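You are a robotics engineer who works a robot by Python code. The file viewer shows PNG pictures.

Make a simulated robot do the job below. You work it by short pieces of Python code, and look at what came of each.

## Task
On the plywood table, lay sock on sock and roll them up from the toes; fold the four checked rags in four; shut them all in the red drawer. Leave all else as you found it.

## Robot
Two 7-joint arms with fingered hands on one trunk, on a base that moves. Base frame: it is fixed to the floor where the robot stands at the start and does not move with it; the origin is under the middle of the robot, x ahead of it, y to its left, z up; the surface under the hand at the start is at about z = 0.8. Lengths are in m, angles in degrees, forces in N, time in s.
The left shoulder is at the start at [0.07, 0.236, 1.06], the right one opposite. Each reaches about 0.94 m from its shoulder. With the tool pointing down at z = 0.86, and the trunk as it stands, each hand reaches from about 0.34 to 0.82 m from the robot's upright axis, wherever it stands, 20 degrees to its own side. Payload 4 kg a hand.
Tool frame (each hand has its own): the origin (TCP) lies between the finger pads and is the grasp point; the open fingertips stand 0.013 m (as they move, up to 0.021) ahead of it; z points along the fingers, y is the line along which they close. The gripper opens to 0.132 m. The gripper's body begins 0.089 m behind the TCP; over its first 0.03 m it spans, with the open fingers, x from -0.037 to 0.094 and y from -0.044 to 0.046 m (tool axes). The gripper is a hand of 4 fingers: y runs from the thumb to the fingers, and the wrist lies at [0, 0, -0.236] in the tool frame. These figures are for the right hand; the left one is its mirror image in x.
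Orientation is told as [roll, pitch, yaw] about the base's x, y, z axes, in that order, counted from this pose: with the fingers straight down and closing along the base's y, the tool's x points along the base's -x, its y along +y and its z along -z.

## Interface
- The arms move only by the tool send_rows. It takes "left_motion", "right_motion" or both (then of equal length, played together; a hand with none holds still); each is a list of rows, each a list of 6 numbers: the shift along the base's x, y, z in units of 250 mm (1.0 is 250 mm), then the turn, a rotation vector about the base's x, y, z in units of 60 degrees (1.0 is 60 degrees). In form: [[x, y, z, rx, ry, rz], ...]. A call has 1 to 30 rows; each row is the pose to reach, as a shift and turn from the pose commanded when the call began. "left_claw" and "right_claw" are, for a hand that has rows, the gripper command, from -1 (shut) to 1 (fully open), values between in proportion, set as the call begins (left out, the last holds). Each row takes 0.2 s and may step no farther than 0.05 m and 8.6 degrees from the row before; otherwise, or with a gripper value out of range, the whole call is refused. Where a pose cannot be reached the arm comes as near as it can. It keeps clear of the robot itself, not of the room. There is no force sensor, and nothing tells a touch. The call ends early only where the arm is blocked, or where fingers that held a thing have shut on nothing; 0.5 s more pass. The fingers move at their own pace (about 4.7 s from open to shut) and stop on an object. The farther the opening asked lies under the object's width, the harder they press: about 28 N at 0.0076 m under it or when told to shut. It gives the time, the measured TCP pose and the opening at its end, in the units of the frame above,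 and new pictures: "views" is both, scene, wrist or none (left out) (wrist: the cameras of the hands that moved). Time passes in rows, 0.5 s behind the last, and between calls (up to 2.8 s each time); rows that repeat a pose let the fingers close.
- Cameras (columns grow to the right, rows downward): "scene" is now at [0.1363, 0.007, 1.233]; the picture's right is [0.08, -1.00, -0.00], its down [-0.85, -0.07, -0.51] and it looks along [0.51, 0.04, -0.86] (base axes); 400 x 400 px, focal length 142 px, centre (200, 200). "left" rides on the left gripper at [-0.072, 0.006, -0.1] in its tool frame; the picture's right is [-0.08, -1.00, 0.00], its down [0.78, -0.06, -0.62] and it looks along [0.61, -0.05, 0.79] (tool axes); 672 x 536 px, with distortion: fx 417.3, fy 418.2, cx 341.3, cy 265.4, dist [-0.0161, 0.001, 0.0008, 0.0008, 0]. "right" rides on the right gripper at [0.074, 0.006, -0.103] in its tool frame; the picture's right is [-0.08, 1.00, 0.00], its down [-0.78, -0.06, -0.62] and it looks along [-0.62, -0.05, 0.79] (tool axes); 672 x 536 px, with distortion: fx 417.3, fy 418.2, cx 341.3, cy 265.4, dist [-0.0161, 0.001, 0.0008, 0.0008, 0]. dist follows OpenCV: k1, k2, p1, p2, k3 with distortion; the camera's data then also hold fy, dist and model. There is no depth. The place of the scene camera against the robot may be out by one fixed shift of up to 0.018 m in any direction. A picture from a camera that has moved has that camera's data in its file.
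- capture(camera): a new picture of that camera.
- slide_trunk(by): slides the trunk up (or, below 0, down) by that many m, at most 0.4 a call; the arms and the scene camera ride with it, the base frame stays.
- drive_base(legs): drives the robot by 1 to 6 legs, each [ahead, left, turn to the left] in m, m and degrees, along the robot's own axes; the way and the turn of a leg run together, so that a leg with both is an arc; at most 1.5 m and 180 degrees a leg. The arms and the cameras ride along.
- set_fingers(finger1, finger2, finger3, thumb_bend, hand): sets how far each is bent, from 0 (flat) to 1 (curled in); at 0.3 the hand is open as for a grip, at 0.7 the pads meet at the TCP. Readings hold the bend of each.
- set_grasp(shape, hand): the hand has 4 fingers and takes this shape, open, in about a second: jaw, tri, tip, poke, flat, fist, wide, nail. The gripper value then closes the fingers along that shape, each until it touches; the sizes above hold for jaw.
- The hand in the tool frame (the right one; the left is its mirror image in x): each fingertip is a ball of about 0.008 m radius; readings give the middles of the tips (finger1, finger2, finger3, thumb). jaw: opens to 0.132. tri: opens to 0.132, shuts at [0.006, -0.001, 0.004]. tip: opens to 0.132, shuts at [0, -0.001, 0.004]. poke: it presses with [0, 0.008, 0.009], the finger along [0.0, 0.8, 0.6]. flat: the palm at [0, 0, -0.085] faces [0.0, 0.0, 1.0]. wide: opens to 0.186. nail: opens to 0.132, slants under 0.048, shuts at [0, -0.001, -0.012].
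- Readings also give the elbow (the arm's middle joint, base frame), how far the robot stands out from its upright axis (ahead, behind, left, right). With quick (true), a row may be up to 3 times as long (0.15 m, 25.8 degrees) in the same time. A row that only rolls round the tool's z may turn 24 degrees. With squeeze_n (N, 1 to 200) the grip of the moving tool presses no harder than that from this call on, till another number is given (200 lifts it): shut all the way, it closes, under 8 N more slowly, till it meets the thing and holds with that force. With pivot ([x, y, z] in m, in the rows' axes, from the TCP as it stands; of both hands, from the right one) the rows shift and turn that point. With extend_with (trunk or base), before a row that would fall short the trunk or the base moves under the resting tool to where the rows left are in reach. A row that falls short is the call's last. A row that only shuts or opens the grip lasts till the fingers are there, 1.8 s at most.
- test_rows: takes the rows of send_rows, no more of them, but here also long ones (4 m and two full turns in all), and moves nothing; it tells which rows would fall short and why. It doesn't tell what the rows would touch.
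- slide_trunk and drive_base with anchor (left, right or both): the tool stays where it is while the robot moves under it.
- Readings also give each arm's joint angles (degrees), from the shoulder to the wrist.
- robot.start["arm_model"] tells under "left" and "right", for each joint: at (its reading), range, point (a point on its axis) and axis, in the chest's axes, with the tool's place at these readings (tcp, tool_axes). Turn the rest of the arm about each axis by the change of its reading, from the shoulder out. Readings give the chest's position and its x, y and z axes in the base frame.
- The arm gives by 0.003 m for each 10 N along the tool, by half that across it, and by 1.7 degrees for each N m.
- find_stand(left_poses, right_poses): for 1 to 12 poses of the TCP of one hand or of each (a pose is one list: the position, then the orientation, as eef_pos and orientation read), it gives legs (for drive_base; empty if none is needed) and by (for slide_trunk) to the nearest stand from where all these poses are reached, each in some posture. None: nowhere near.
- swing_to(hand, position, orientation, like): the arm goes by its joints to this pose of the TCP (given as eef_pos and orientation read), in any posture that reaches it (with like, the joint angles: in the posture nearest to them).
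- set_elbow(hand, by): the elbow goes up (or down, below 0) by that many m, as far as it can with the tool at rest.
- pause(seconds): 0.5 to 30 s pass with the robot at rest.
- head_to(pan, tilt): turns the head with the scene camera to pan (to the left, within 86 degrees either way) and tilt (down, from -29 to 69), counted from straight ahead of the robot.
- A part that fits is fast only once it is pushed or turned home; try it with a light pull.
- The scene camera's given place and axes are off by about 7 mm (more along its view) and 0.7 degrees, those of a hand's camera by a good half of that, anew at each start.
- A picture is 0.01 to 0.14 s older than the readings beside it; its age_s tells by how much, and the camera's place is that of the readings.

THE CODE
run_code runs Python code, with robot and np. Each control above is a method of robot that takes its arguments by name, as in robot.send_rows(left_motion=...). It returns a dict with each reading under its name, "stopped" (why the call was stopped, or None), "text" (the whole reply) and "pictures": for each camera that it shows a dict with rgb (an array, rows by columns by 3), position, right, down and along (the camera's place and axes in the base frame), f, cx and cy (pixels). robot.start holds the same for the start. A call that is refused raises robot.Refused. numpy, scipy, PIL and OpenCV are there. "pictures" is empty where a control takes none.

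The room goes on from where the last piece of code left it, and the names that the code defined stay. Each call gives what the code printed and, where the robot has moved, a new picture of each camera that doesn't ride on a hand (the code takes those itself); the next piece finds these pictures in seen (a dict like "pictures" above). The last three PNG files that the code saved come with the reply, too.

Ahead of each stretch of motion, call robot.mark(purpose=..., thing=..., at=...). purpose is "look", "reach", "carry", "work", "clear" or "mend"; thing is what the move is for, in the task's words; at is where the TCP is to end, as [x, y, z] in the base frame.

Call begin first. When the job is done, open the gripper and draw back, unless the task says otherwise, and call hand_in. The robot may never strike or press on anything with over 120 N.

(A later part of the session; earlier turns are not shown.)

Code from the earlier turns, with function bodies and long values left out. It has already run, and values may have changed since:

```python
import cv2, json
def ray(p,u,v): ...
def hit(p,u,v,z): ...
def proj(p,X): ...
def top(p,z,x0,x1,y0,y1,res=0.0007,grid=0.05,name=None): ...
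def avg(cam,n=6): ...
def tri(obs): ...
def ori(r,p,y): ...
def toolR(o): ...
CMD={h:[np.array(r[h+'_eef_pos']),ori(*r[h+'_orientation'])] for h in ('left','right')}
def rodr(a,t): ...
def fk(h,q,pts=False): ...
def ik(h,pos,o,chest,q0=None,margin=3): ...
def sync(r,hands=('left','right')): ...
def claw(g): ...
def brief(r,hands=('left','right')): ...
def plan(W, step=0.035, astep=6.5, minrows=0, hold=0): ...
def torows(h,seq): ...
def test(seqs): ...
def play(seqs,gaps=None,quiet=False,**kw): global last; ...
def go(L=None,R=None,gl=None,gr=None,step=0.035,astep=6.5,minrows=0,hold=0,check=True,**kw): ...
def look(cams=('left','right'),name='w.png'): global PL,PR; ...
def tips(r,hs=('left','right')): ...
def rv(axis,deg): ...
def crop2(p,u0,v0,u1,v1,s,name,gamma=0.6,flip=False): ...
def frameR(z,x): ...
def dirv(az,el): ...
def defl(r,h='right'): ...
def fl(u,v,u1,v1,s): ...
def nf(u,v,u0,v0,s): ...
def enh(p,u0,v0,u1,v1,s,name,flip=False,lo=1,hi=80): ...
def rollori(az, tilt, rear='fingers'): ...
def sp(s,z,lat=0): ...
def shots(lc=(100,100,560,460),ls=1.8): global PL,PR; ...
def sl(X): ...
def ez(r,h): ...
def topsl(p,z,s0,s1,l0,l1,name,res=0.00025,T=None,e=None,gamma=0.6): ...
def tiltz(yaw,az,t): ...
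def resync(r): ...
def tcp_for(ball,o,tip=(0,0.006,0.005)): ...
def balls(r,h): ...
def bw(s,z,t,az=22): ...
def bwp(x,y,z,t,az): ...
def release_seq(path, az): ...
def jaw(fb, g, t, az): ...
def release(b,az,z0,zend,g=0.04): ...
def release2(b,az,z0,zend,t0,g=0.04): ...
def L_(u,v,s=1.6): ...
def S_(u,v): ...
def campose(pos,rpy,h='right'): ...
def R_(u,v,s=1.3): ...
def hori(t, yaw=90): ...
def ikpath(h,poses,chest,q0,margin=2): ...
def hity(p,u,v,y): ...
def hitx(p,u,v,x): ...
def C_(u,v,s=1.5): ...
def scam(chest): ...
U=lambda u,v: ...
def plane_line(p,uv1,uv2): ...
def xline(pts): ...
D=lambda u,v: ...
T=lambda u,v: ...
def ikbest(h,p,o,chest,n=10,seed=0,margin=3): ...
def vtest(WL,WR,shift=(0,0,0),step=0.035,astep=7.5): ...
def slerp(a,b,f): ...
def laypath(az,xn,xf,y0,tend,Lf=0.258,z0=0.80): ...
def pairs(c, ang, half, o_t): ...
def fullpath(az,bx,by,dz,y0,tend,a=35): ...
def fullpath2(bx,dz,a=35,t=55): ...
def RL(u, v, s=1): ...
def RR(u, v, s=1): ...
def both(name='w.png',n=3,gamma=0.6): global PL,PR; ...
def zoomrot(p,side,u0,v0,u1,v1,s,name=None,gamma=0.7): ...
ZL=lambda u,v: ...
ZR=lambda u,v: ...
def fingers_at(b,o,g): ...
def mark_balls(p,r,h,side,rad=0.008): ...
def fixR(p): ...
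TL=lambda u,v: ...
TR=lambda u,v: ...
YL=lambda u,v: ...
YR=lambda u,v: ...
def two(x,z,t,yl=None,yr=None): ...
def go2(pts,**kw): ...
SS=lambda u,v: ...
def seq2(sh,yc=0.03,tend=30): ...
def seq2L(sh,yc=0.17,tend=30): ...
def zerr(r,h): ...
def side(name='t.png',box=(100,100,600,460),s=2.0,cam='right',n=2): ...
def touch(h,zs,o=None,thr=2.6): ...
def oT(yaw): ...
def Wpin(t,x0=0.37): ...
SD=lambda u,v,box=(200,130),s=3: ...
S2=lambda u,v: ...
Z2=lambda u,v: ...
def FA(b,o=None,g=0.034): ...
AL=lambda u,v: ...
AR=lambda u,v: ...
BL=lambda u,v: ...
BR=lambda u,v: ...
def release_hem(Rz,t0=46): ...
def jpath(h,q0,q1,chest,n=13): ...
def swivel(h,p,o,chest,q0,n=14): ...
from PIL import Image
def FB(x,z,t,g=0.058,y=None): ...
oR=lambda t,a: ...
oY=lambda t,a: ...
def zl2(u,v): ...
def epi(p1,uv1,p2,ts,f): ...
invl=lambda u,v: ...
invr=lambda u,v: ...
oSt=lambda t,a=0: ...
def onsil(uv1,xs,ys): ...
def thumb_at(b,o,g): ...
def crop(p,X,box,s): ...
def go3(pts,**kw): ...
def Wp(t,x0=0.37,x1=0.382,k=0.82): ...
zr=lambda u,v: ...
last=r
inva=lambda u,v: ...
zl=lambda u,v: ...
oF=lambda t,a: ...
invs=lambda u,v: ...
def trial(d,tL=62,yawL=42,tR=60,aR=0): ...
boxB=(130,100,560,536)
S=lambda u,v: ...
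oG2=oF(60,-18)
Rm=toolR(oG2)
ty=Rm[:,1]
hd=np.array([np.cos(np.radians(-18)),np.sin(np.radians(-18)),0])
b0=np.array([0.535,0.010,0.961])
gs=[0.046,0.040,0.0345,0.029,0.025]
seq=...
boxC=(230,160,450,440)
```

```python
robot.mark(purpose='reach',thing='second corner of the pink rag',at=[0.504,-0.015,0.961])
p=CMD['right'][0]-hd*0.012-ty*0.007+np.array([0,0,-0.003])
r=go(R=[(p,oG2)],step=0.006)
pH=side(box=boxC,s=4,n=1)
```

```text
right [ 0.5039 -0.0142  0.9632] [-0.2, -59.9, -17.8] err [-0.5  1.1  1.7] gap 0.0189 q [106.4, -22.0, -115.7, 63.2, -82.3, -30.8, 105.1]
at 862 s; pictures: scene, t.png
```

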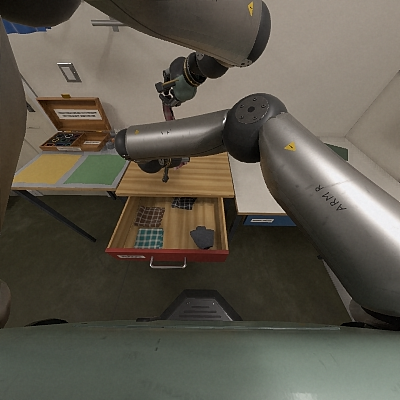

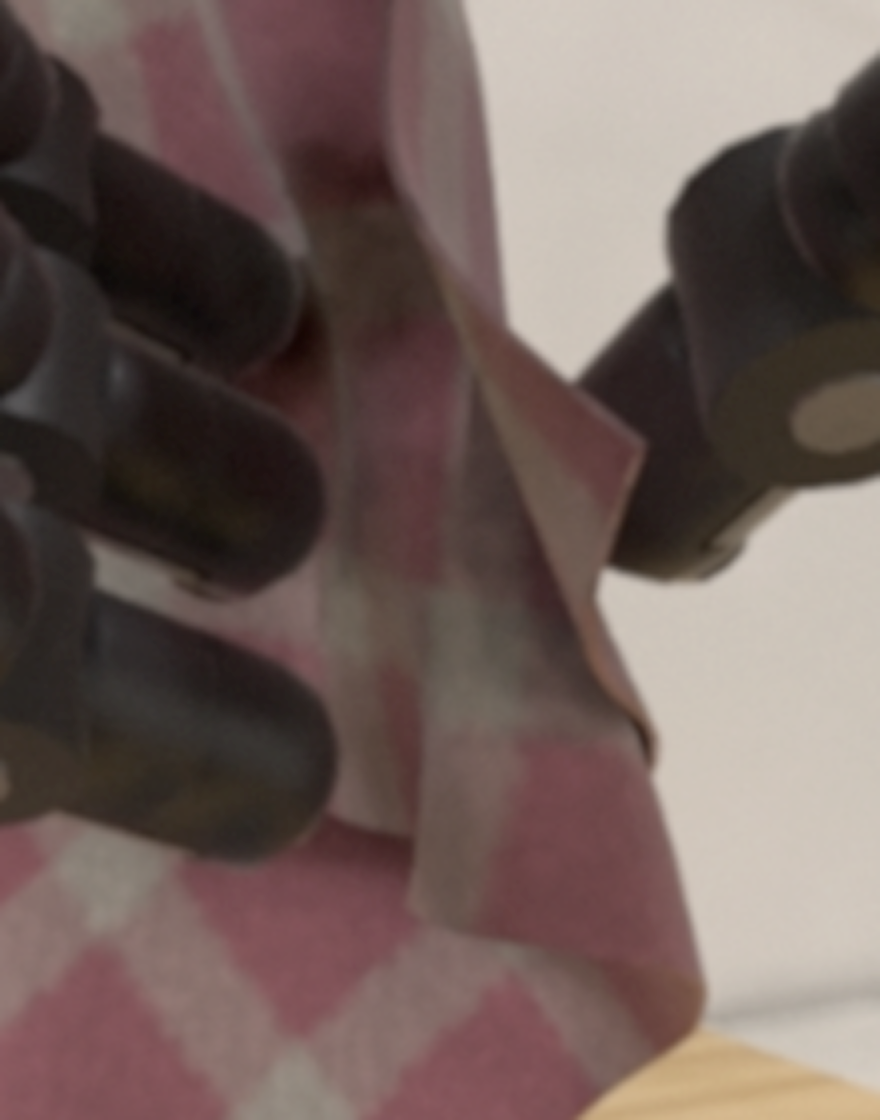

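```python
pH=side(box=boxC,s=4,n=4)
both()
```

```text
at 863 s; pictures: t.png, w.png
```

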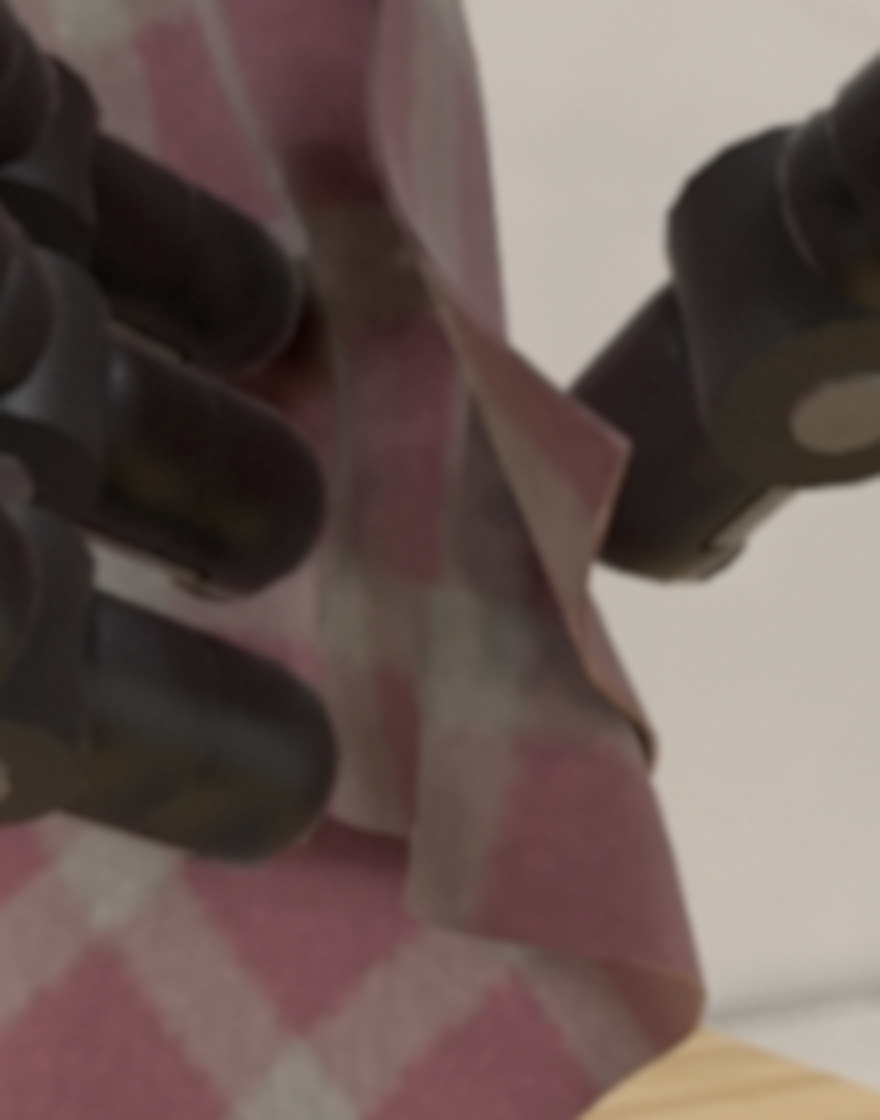

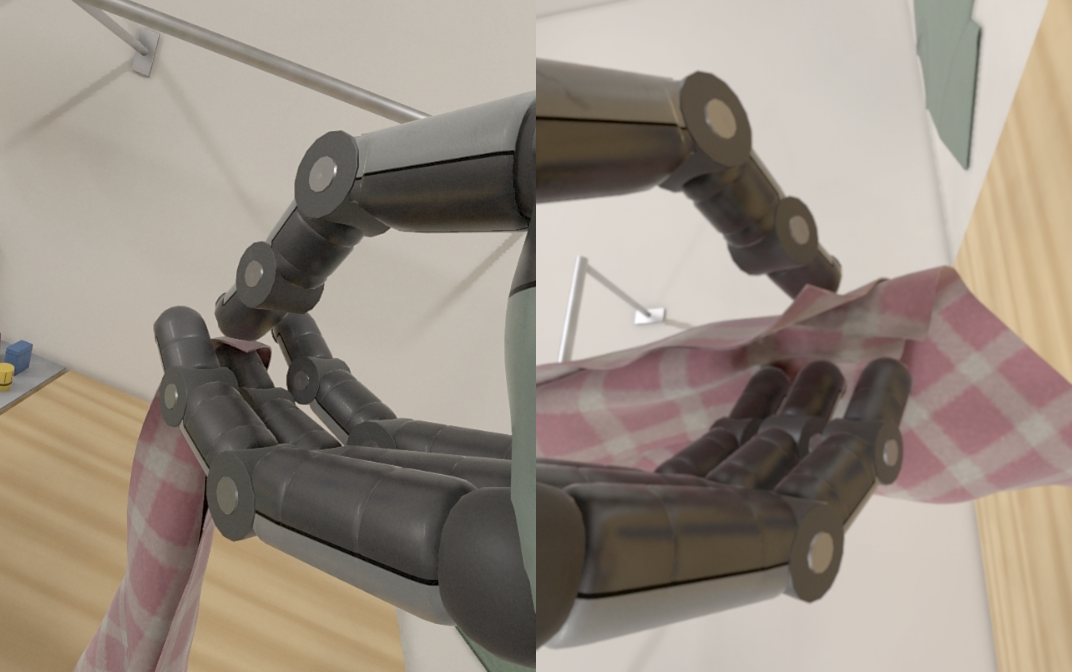

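```python
bb=balls(last,'right'); print(bb)
b2=CMD['right'][0]+toolR(oG2)@np.array([0,0.008+0.0125,0.005]); print(b2)
b3=b2+np.array([0.003,0,0.002])
for a in (-30,-36,-42):
    seq={'right':[fingers_at(b2+(b3-b2)*(i+1)/5,oF(60,-18+(a+18)*f),g) for i,(g,f) in enumerate([(0.028,0.05),(0.0335,0.2),(0.039,0.45),(0.0445,0.75),(0.048,1)])]}
    print(a,test(seq))
```

```text
[[ 5.017e-01  4.200e-03  9.403e-01]
 [ 5.134e-01  1.000e-04  9.607e-01]
 [ 5.248e-01 -1.800e-03  9.807e-01]
 [ 5.008e-01 -3.170e-02  9.616e-01]]
[0.51481482 0.00288955 0.959     ]
-30 right hand would fall short: row 3, 4, 5 (row 3: joint 2, 5 at its end (1 is at the shoulder); short by 0.002 m and 3.0 degrees; another posture of the arm reaches the last pose; with extend_with the robot looks for a place from which the rows are in reach)
-36 right hand would fall short: row 3, 4, 5 (row 3: joint 2, 5 at its end (1 is at the shoulder); short by 0.003 m and 5.0 degrees; another posture of the arm reaches the last pose; with extend_with the robot looks for a place from which the rows are in reach)
-42 right hand would fall short: row 3, 4, 5 (row 3: joint 2, 5 at its end (1 is at the shoulder); short by 0.005 m and 8.0 degrees; another posture of the arm reaches the last pose; with extend_with the robot looks for a place from which the rows are in reach)
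at 863 s; pictures: scene
```

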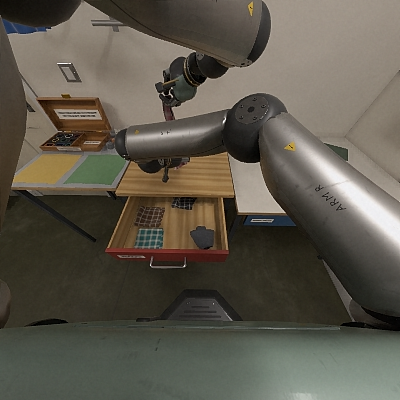

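```python
print([ (j['range']) for j in robot.start['arm_model']['right']['joints']] if 'joints' in robot.start['arm_model']['right'] else robot.start['arm_model']['right'])
for t in (60,50,42,35):
  for a in (-24,-30,-36,-42):
    seq={'right':[fingers_at(b2+(b3-b2)*(i+1)/5,oF(60+(t-60)*(i+1)/5,-18+(a+18)*f),g) for i,(g,f) in enumerate([(0.028,0.05),(0.0335,0.2),(0.039,0.45),(0.0445,0.75),(0.048,1)])]}
    print(t,a,test(seq)[:130])
```

```text
{'at': [126.16, 24.17, -126.93, 89.92, -70.21, 32.43, 60.43], 'range': [[-66.0, 170.0], [-23.0, 147.0], [-147.0, 147.0], [2.0, 144.0], [-84.0, 84.0], [-115.0, 115.0], [-172.0, 172.0]], 'point': [[0.0657, -0.1624, 0.0005], [0.0657, -0.2356, 0.0005], [0.1422, -0.2783, 0.0569], [0.3403, -0.355, 0.1794], [0.5372, -0.1637, 0.1155], [0.5741, -0.1848, 0.0496], [0.5743, -0.1852, -0.0054]], 'axis': [[0.0, -1.0, -0.0001], [0.5933, 0.0001, -0.805], [0.7344, -0.4094, 0.5412], [-0.2762, 0.5481, 0.7895], [0.7336, -0.4104, 0.5416], [0.4907, 0.8713, -0.0044], [0.0035, -0.007, -1.0]], 'slides': [False, False, False, False, False, False, False], 'tcp': [0.575, -0.1864, -0.1868], 'tool_axes': [[-1.0, -0.0033, -0.0034], [-0.0033, 1.0, -0.007], [0.0035, -0.007, -1.0]]}
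60 -24 every row is in reach
60 -30 right hand would fall short: row 3, 4, 5 (row 3: joint 2, 5 at its end (1 is at the shoulder); short by 0.002 m and 3.0 degrees; a
60 -36 right hand would fall short: row 3, 4, 5 (row 3: joint 2, 5 at its end (1 is at the shoulder); short by 0.003 m and 5.0 degrees; a
60 -42 right hand would fall short: row 3, 4, 5 (row 3: joint 2, 5 at its end (1 is at the shoulder); short by 0.005 m and 8.0 degrees; a
50 -24 every row is in reach
50 -30 right hand would fall short: row 4, 5 (row 4: joint 2, 5 at its end (1 is at the shoulder); short by 0.002 m and 4.0 degrees; anot
50 -36 right hand would fall short: row 3, 4, 5 (row 3: joint 2, 5 at its end (1 is at the shoulder); short by 0.002 m and 4.0 degrees; a
50 -42 right hand would fall short: row 3, 4, 5 (row 3: joint 2, 5 at its end (1 is at the shoulder); short by 0.003 m and 7.0 degrees; a
42 -24 every row is in reach
42 -30 right hand would fall short: row 5 (row 5: joint 2, 5 at its end (1 is at the shoulder); short by 0.002 m and 6.0 degrees; another
42 -36 right hand would fall short: row 4, 5 (row 4: joint 2, 5 at its end (1 is at the shoulder); short by 0.004 m and 8.0 degrees; anot
42 -42 right hand would fall short: row 3, 4, 5 (row 3: joint 2, 5 at its end (1 is at the shoulder); short by 0.003 m and 6.0 degrees; a
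35 -24 every row is in reach
35 -30 right hand would fall short: row 5 (row 5: joint 2, 5 at its end (1 is at the shoulder); short by 0.002 m and 6.0 degrees; another
35 -36 right hand would fall short: row 4, 5 (row 4: joint 2, 5 at its end (1 is at the shoulder); short by 0.003 m and 8.0 degrees; anot
35 -42 right hand would fall short: row 3, 4, 5 (row 3: joint 2, 5 at its end (1 is at the shoulder); short by 0.002 m and 6.0 degrees; a
at 863 s; pictures: scene
```

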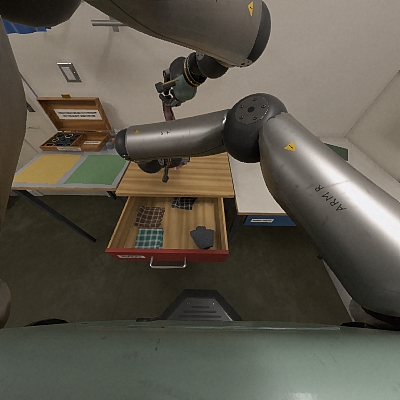

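```python
b3=b2+np.array([0.001,-0.001,0.002])
oG3=oF(58,-23)
seq={'right':[fingers_at(b2+(b3-b2)*(i+1)/4,oF(60-2*(i+1)/4,-18-5*f),g) for i,(g,f) in enumerate([(0.028,0.2),(0.0335,0.5),(0.039,0.8),(0.044,1)])]}
print(test(seq))
robot.mark(purpose='mend',thing='second corner of the pink rag',at=seq['right'][-1][0].round(3).tolist())
r=play(seq,{'right':0.044})
```

```text
every row is in reach
right [ 0.501  -0.0225  0.9642] [0.3, -58.4, -21.8] err [0.8 1.6 0.6] gap 0.0442 q [107.0, -23.3, -116.2, 60.6, -84.1, -27.0, 106.8]
at 864 s; pictures: scene
```

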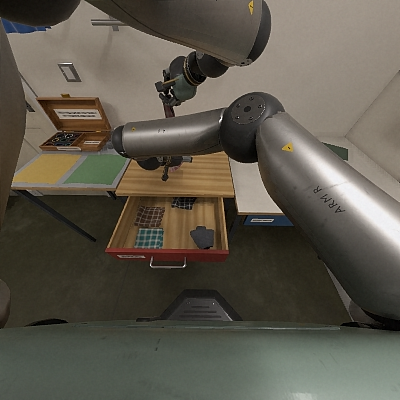

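```python
pI=side(box=boxB,s=2.3,n=4)
both()
print(balls(last,'right'))
```

```text
[[ 5.047e-01  8.300e-03  9.420e-01]
 [ 5.161e-01  4.500e-03  9.616e-01]
 [ 5.270e-01 -8.000e-04  9.815e-01]
 [ 4.922e-01 -5.280e-02  9.623e-01]]
at 866 s; pictures: t.png, w.png
```

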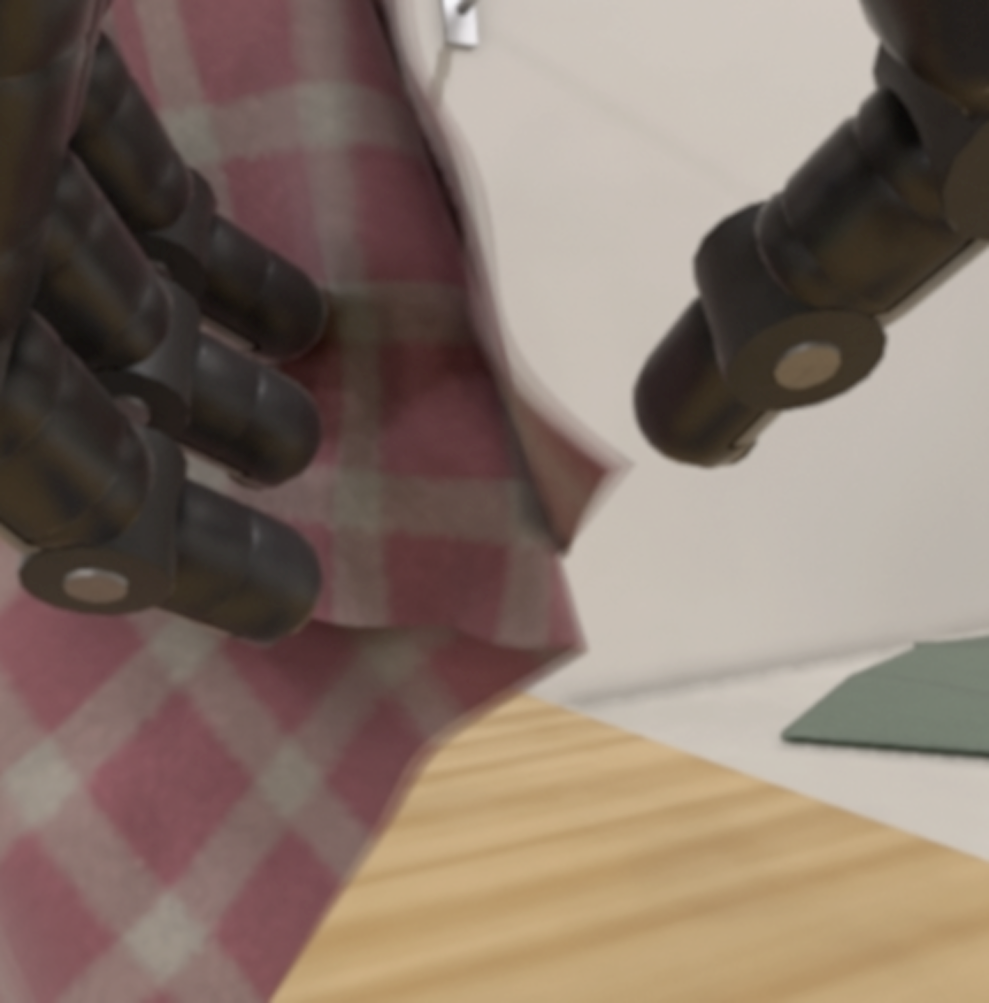

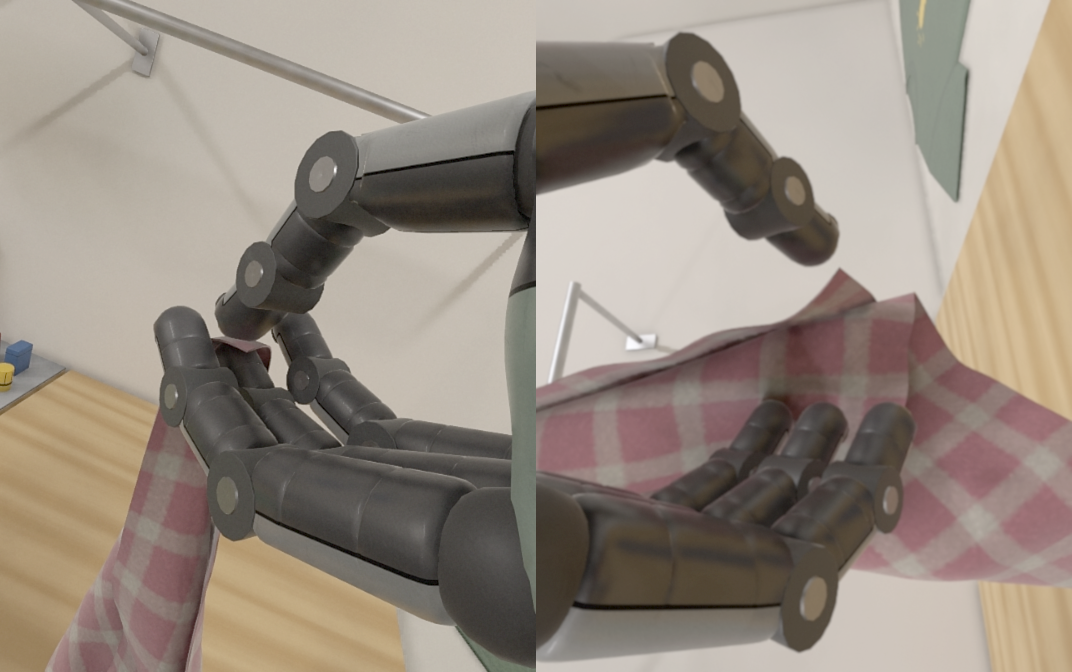

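```python
pI=side(box=boxB,s=2.3,n=4)
both()
sc=avg('scene',3)
Image.fromarray(cv2.resize(sc['rgb'][70:220,110:260],None,fx=6,fy=6,interpolation=cv2.INTER_CUBIC)).save('s.png')
```

```text
at 866 s; pictures: t.png, w.png, s.png
```

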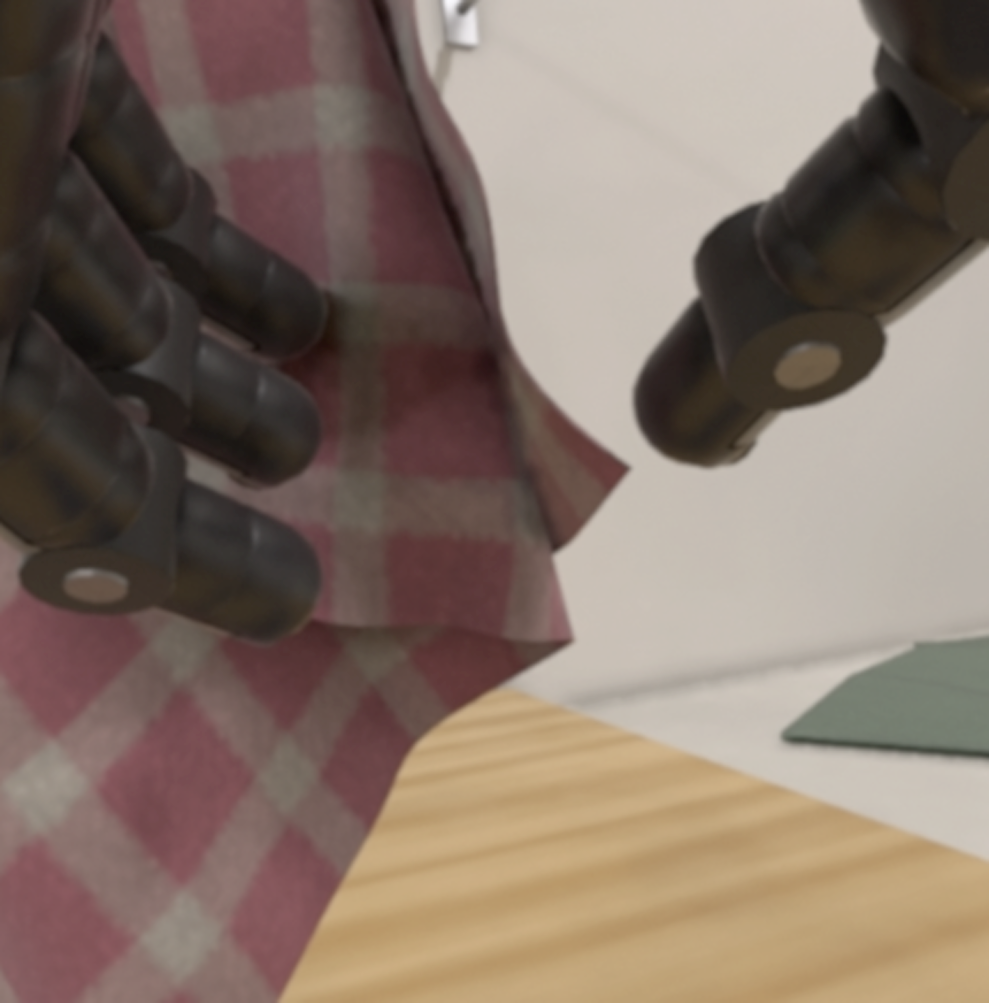

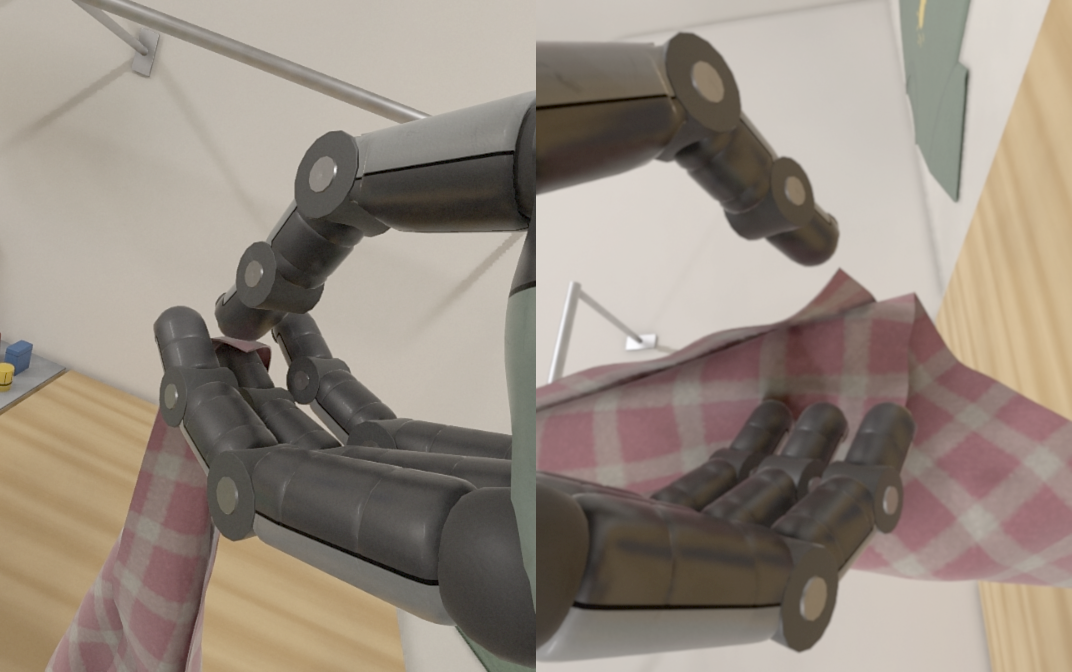

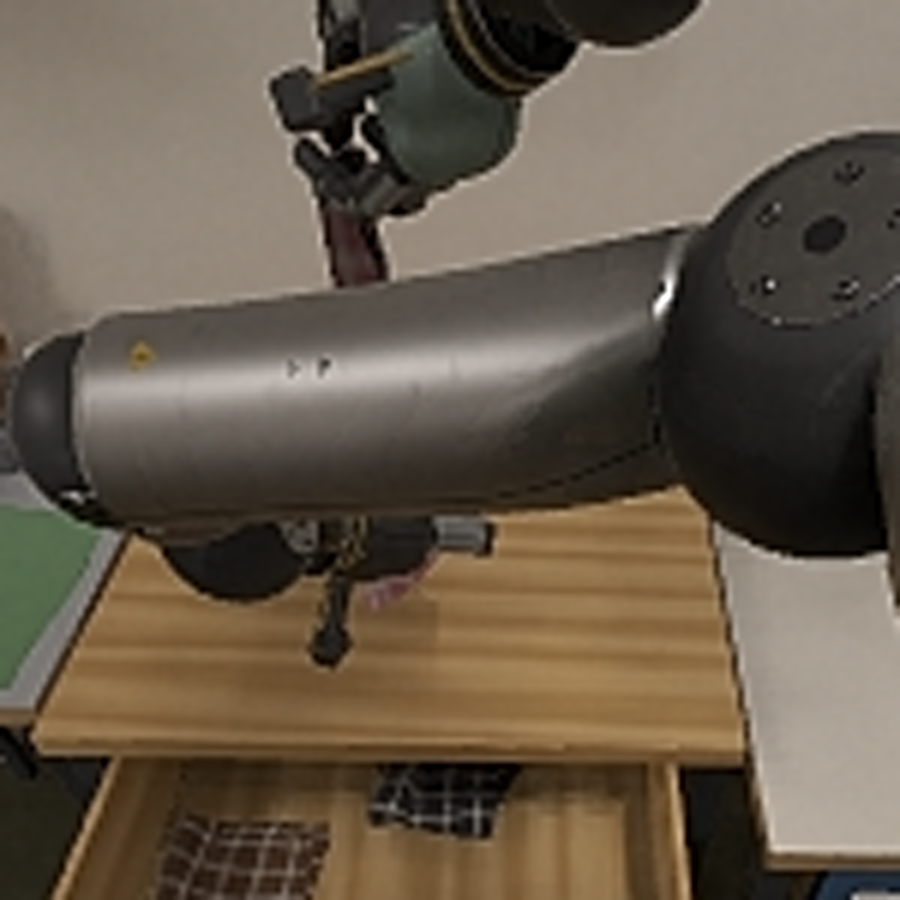

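```python
print(pI['position'])
for nm,(u,v) in dict(corner=(629,467),root=(555,548),foldbot=(572,638),edge=(500,330)).items():
    d=ray(pI,*S(u,v)); d/=np.linalg.norm(d)
    print(nm,[np.round(np.array(pI['position'])+d*s,4) for s in (0.12,0.135,0.15,0.165)])
```

```text
[0.3842 0.029  0.9549]
corner [array([ 0.4836, -0.0382,  0.9571]), array([ 0.496 , -0.0466,  0.9574]), array([ 0.5084, -0.055 ,  0.9577]), array([ 0.5208, -0.0634,  0.958 ])]
root [array([ 0.4886, -0.0298,  0.9479]), array([ 0.5016, -0.0372,  0.947 ]), array([ 0.5147, -0.0445,  0.9461]), array([ 0.5277, -0.0519,  0.9453])]
foldbot [array([ 0.487 , -0.0303,  0.9371]), array([ 0.4998, -0.0377,  0.9349]), array([ 0.5127, -0.0451,  0.9327]), array([ 0.5255, -0.0525,  0.9305])]
edge [array([ 0.4895, -0.0249,  0.9752]), array([ 0.5026, -0.0316,  0.9777]), array([ 0.5158, -0.0384,  0.9802]), array([ 0.529 , -0.0451,  0.9828])]
at 866 s; pictures: none, as the robot has not moved
```

```python
oG4=oF(66,8)
W=[([0.480,-0.022,0.963],oF(61,-14)),([0.468,-0.05,0.962],oG4)]
print(vtest(None,W,step=0.015,astep=6.5))
robot.mark(purpose='reach',thing='second corner of the pink rag',at=[0.468,-0.05,0.962])
r=go(R=W,step=0.015,astep=6.5)
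```

```text
(5, 'every row is in reach')
right [ 0.4685 -0.0487  0.9632] [-0.4, -66.4, 9.8] err [0.5 1.3 1.2] gap 0.0445 q [115.6, 0.2, -123.5, 105.0, -55.9, -49.8, 94.1]
at 867 s; pictures: scene
```

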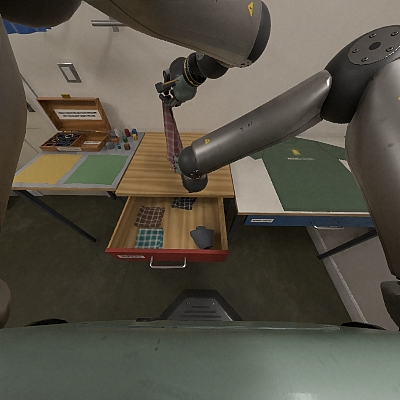

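```python
pJ=side(box=boxB,s=2.3,n=4)
both()
print(balls(last,'right'))
```

```text
[[ 0.459  -0.0199  0.9399]
 [ 0.4679 -0.0178  0.9611]
 [ 0.4771 -0.017   0.9825]
 [ 0.4759 -0.0795  0.9617]]
at 870 s; pictures: t.png, w.png
```

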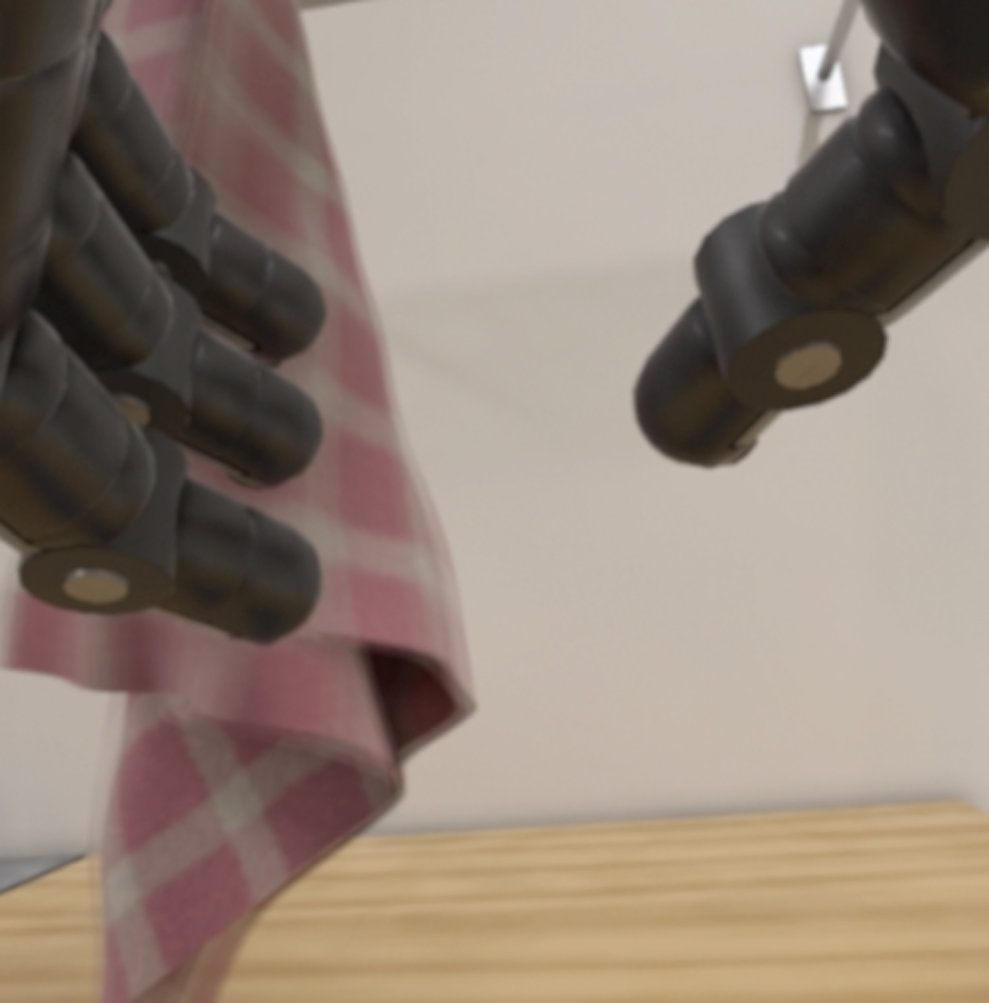

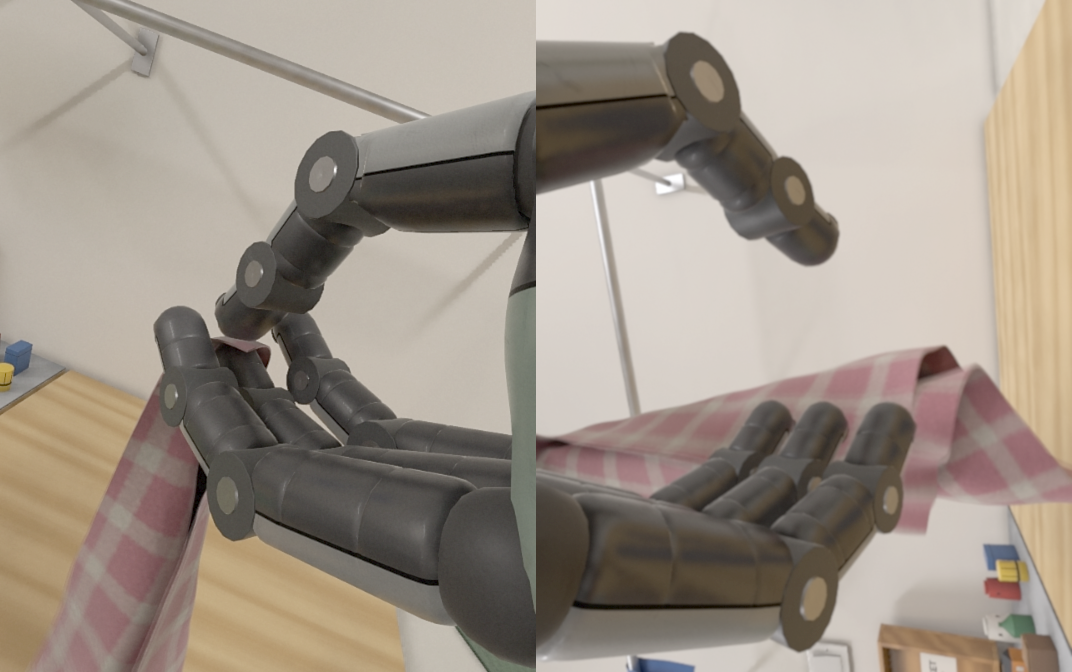

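```python
gG=0.056
oG5=oF(50,-8)
W=[fingers_at([0.474,0.018,0.962],oF(58,-1),0.05),fingers_at([0.492,0.036,0.963],oG5,gG)]
W2=W+[fingers_at([0.528,0.030,0.961],oG5,gG),fingers_at([0.526,0.009,0.961],oF(50,-22),gG)]
print(vtest(None,W2,step=0.015,astep=6.5))
robot.mark(purpose='mend',thing='second corner of the pink rag',at=W[-1][0].round(3).tolist())
r=go(R=W,gr=gG,step=0.018,astep=6.5)
```

```text
(9, 'every row is in reach')
right [0.4834 0.0019 0.9665] [0.5, -50.3, -7.4] err [0.2 1.  0.3] gap 0.0557 q [111.0, -13.5, -111.3, 75.5, -74.4, -24.1, 96.4]
at 874 s; pictures: scene
```

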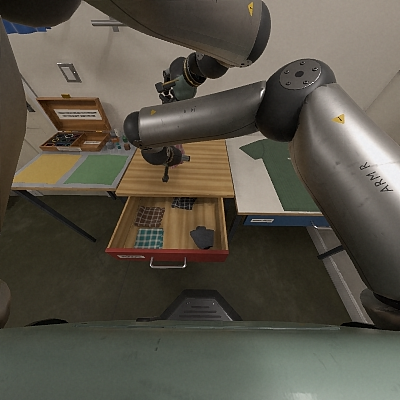

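```python
pK=side(box=boxB,s=2.3,n=4)
both()
print(balls(last,'right'))
```

```text
[[ 0.4779  0.0374  0.9456]
 [ 0.4913  0.037   0.9638]
 [ 0.506   0.0359  0.9812]
 [ 0.481  -0.0354  0.9644]]
at 875 s; pictures: t.png, w.png
```

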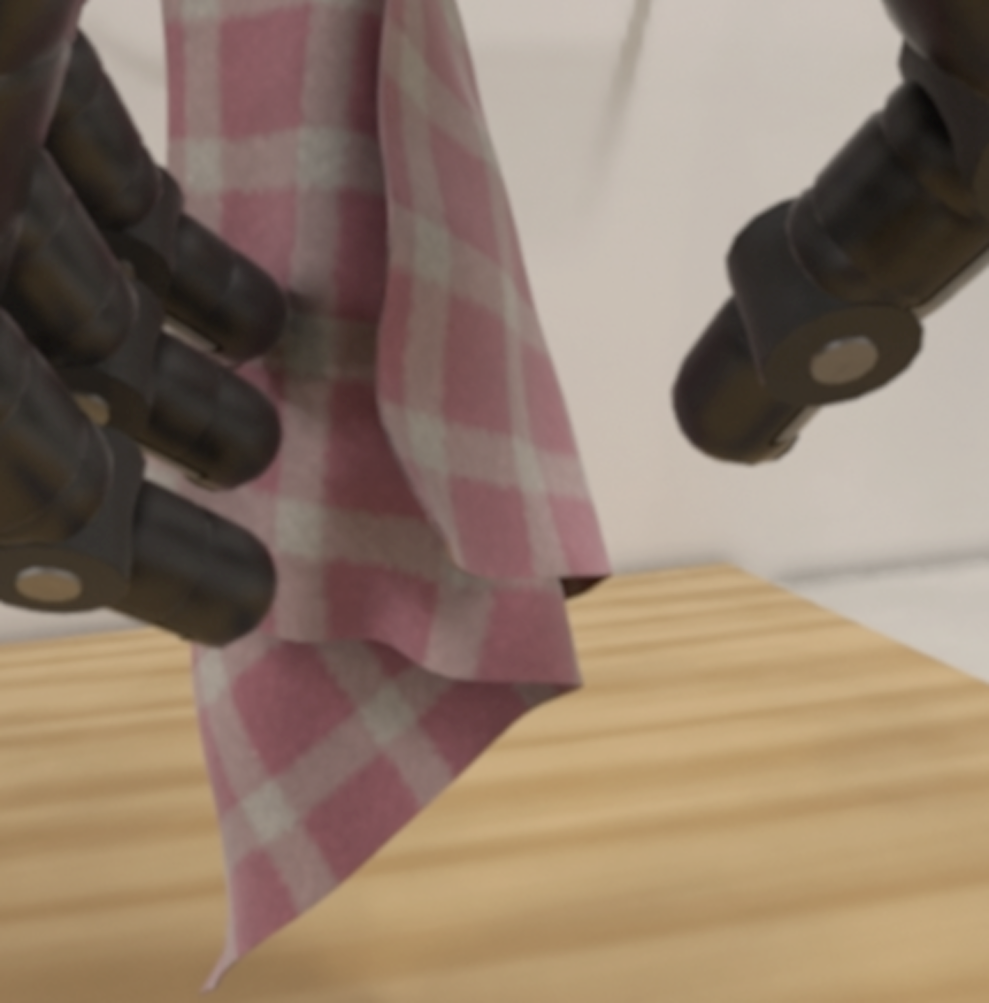

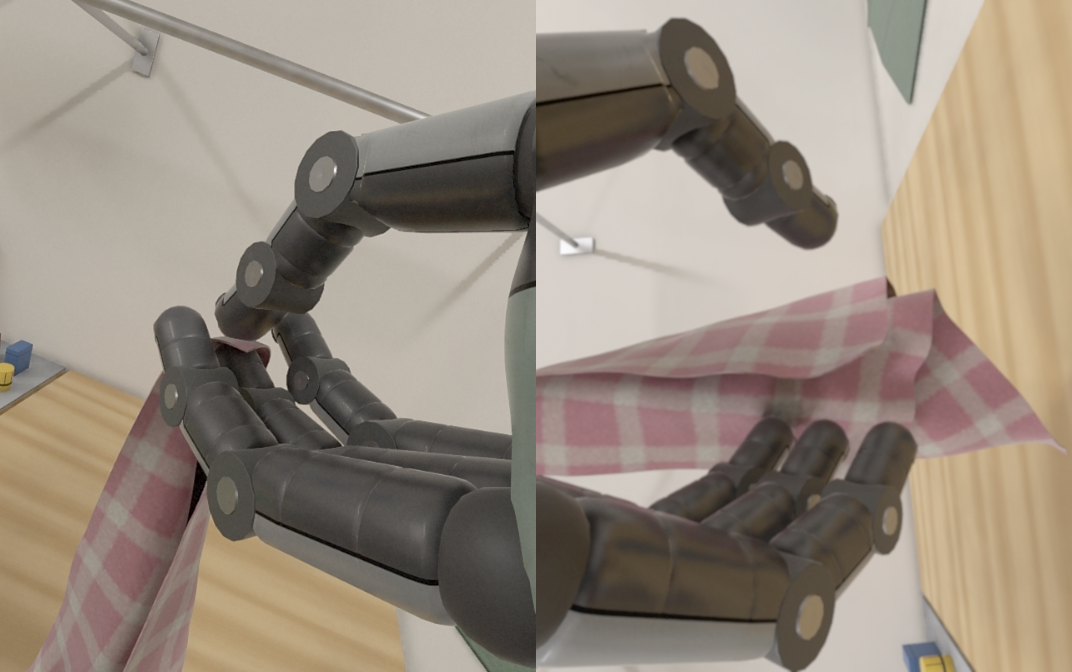

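```python
oG6=oF(58,-18); g6=0.036
W=[fingers_at([0.503,0.031,0.962],oF(54,-13),0.046),fingers_at([0.515,0.021,0.961],oG6,g6)]
print(vtest(None,W,step=0.008,astep=6.5))
robot.mark(purpose='reach',thing='second corner of the pink rag',at=W[-1][0].round(3).tolist())
r=go(R=W,gr=g6,step=0.008,astep=6.5)
```

```text
(3, 'every row is in reach')
right [ 5.043e-01 -6.000e-04  9.639e-01] [-0.2, -58.1, -16.5] err [1.4 1.8 0.3] gap 0.0387 q [107.3, -23.2, -116.1, 61.4, -80.0, -27.6, 102.7]
at 876 s; pictures: scene
```

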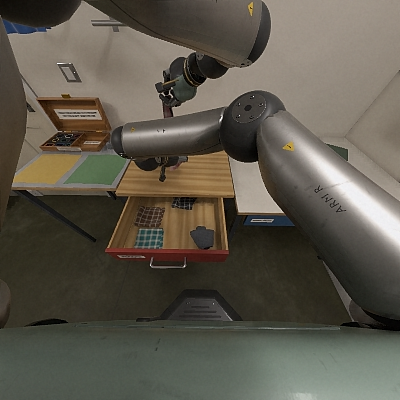

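```python
pL_=side(box=boxB,s=2.3,n=4)
both()
print(balls(last,'right'))
```

```text
[[ 0.504   0.027   0.9413]
 [ 0.5156  0.0238  0.9607]
 [ 0.5279  0.0201  0.9804]
 [ 0.498  -0.0295  0.9623]]
at 876 s; pictures: t.png, w.png
```

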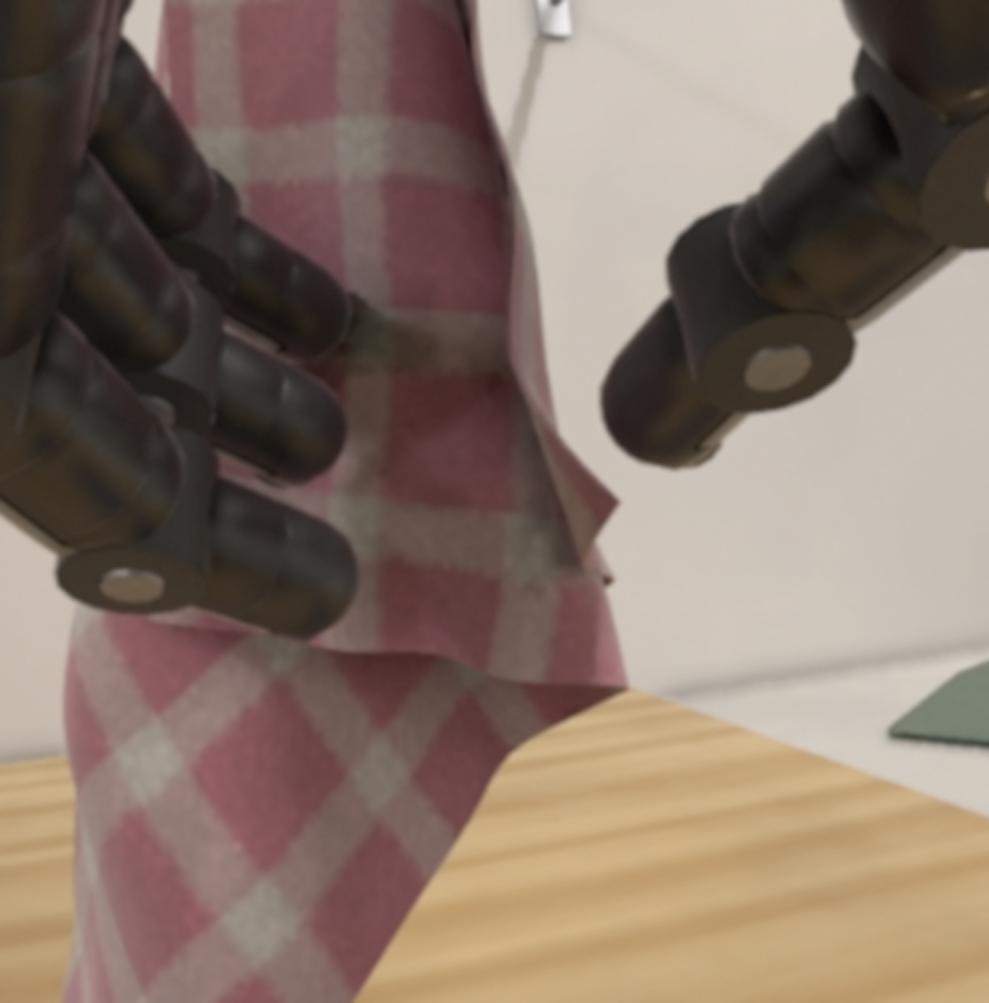

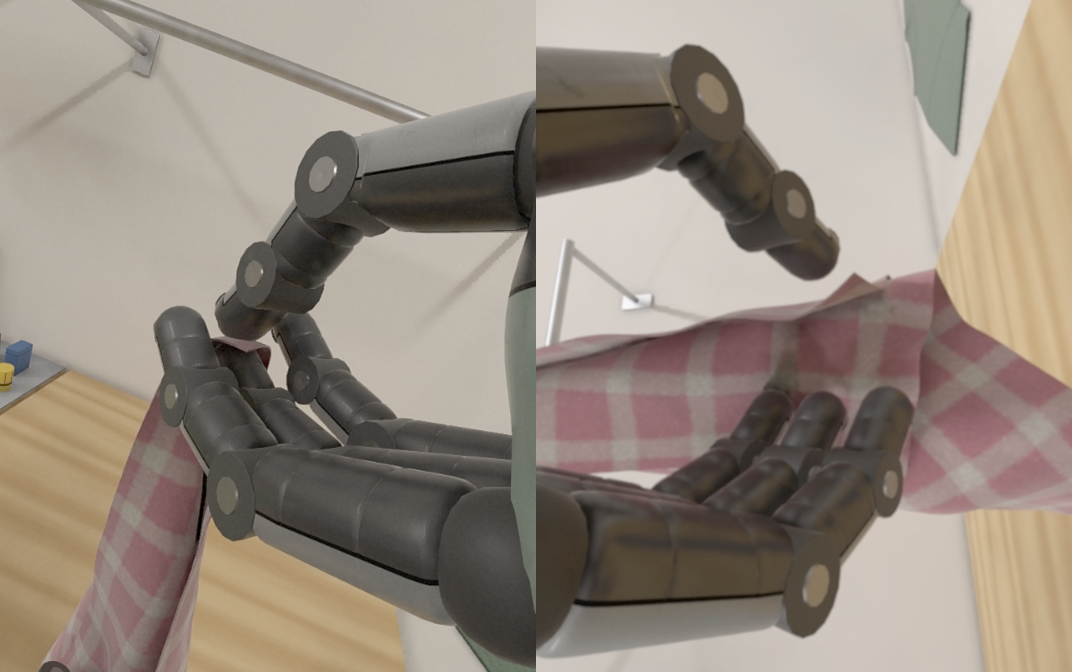

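```python
oG6=oF(58,-16.5)
W=[fingers_at([0.528,0.020,0.958],oG6,g6)]
print(vtest(None,W,step=0.006,astep=6.5))
robot.mark(purpose='reach',thing='second corner of the pink rag',at=W[-1][0].round(3).tolist())
r=go(R=W,step=0.006,astep=6.5)
```

```text
(3, 'every row is in reach')
right [ 0.5175 -0.0023  0.9612] [0.6, -58.3, -15.8] err [1.  1.4 0.6] gap 0.0365 q [106.8, -22.1, -117.0, 60.9, -76.9, -28.3, 100.1]
at 878 s; pictures: scene
```

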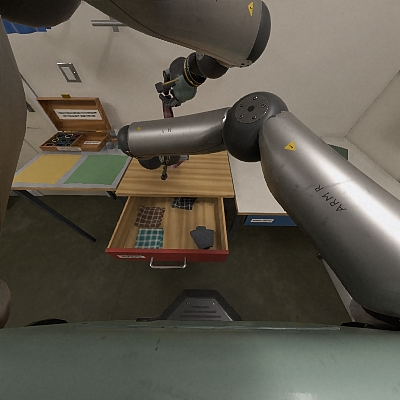

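```python
pM=side(box=boxB,s=2.3,n=4)
both()
print(balls(last,'right'))
```

```text
[[ 0.5167  0.0254  0.9387]
 [ 0.5277  0.0221  0.9589]
 [ 0.5401  0.0191  0.9777]
 [ 0.5132 -0.0285  0.9598]]
at 878 s; pictures: t.png, w.png
```

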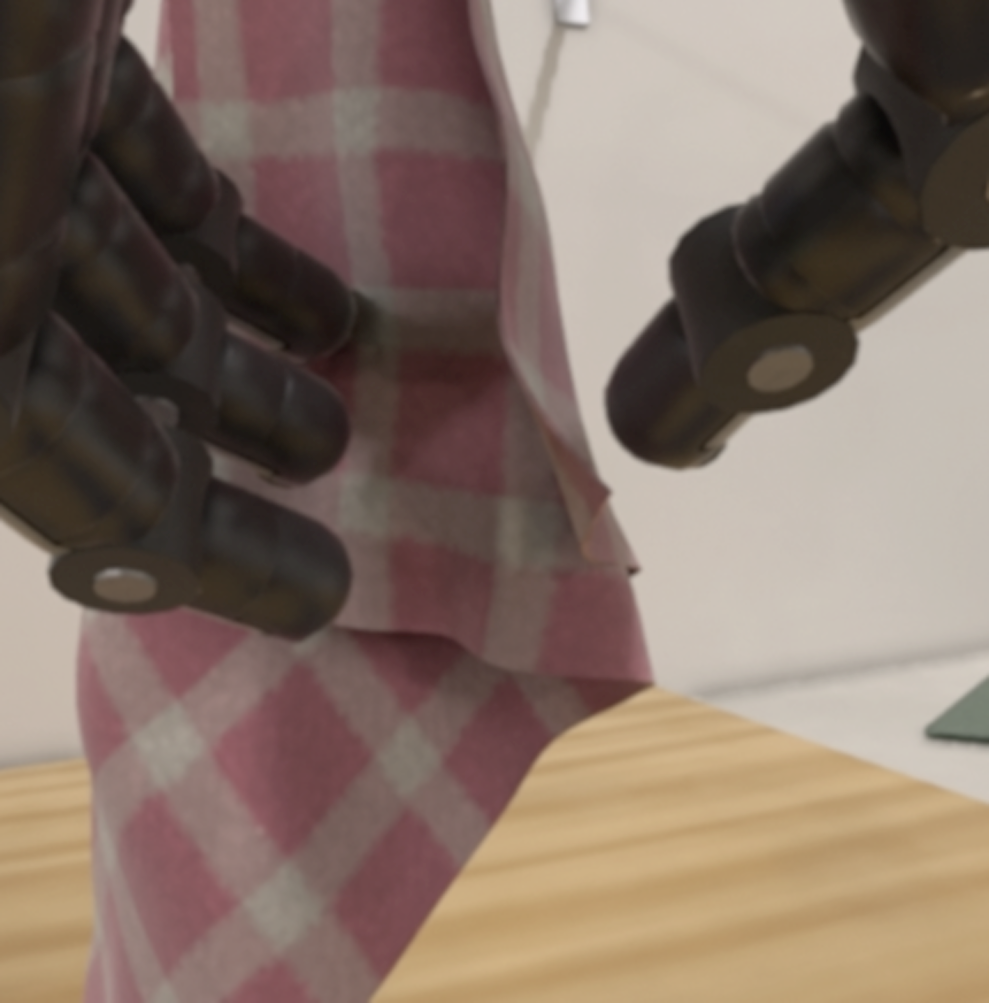

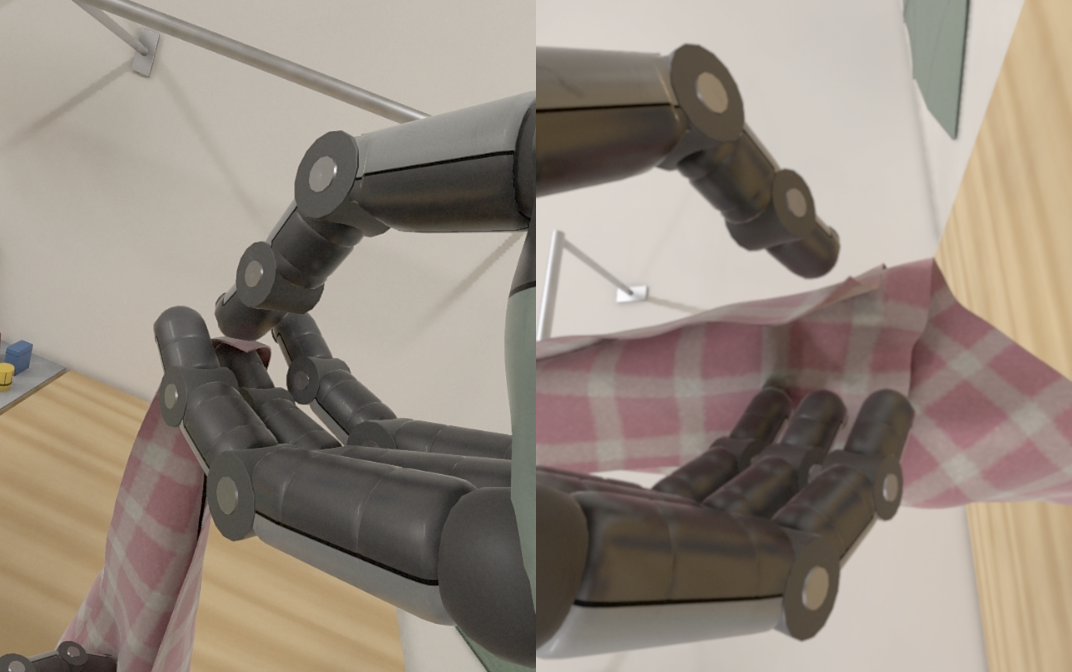

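```python
b4=np.array([0.528,0.020,0.958])
seq={'right':[fingers_at(b4+np.array([0,-0.001*(i+1),0]),oG6,g) for i,g in enumerate([0.031,0.0255,0.02,0.017])]}
print(test(seq))
robot.mark(purpose='reach',thing='second corner of the pink rag',at=seq['right'][-1][0].round(3).tolist())
r=play(seq,{'right':0.018})
```

```text
every row is in reach
right [0.5196 0.0028 0.961 ] [0.6, -58.3, -15.8] err [0.4 1.4 0.4] gap 0.019 q [106.5, -23.0, -117.2, 59.1, -76.5, -27.9, 99.2]
at 879 s; pictures: scene
```

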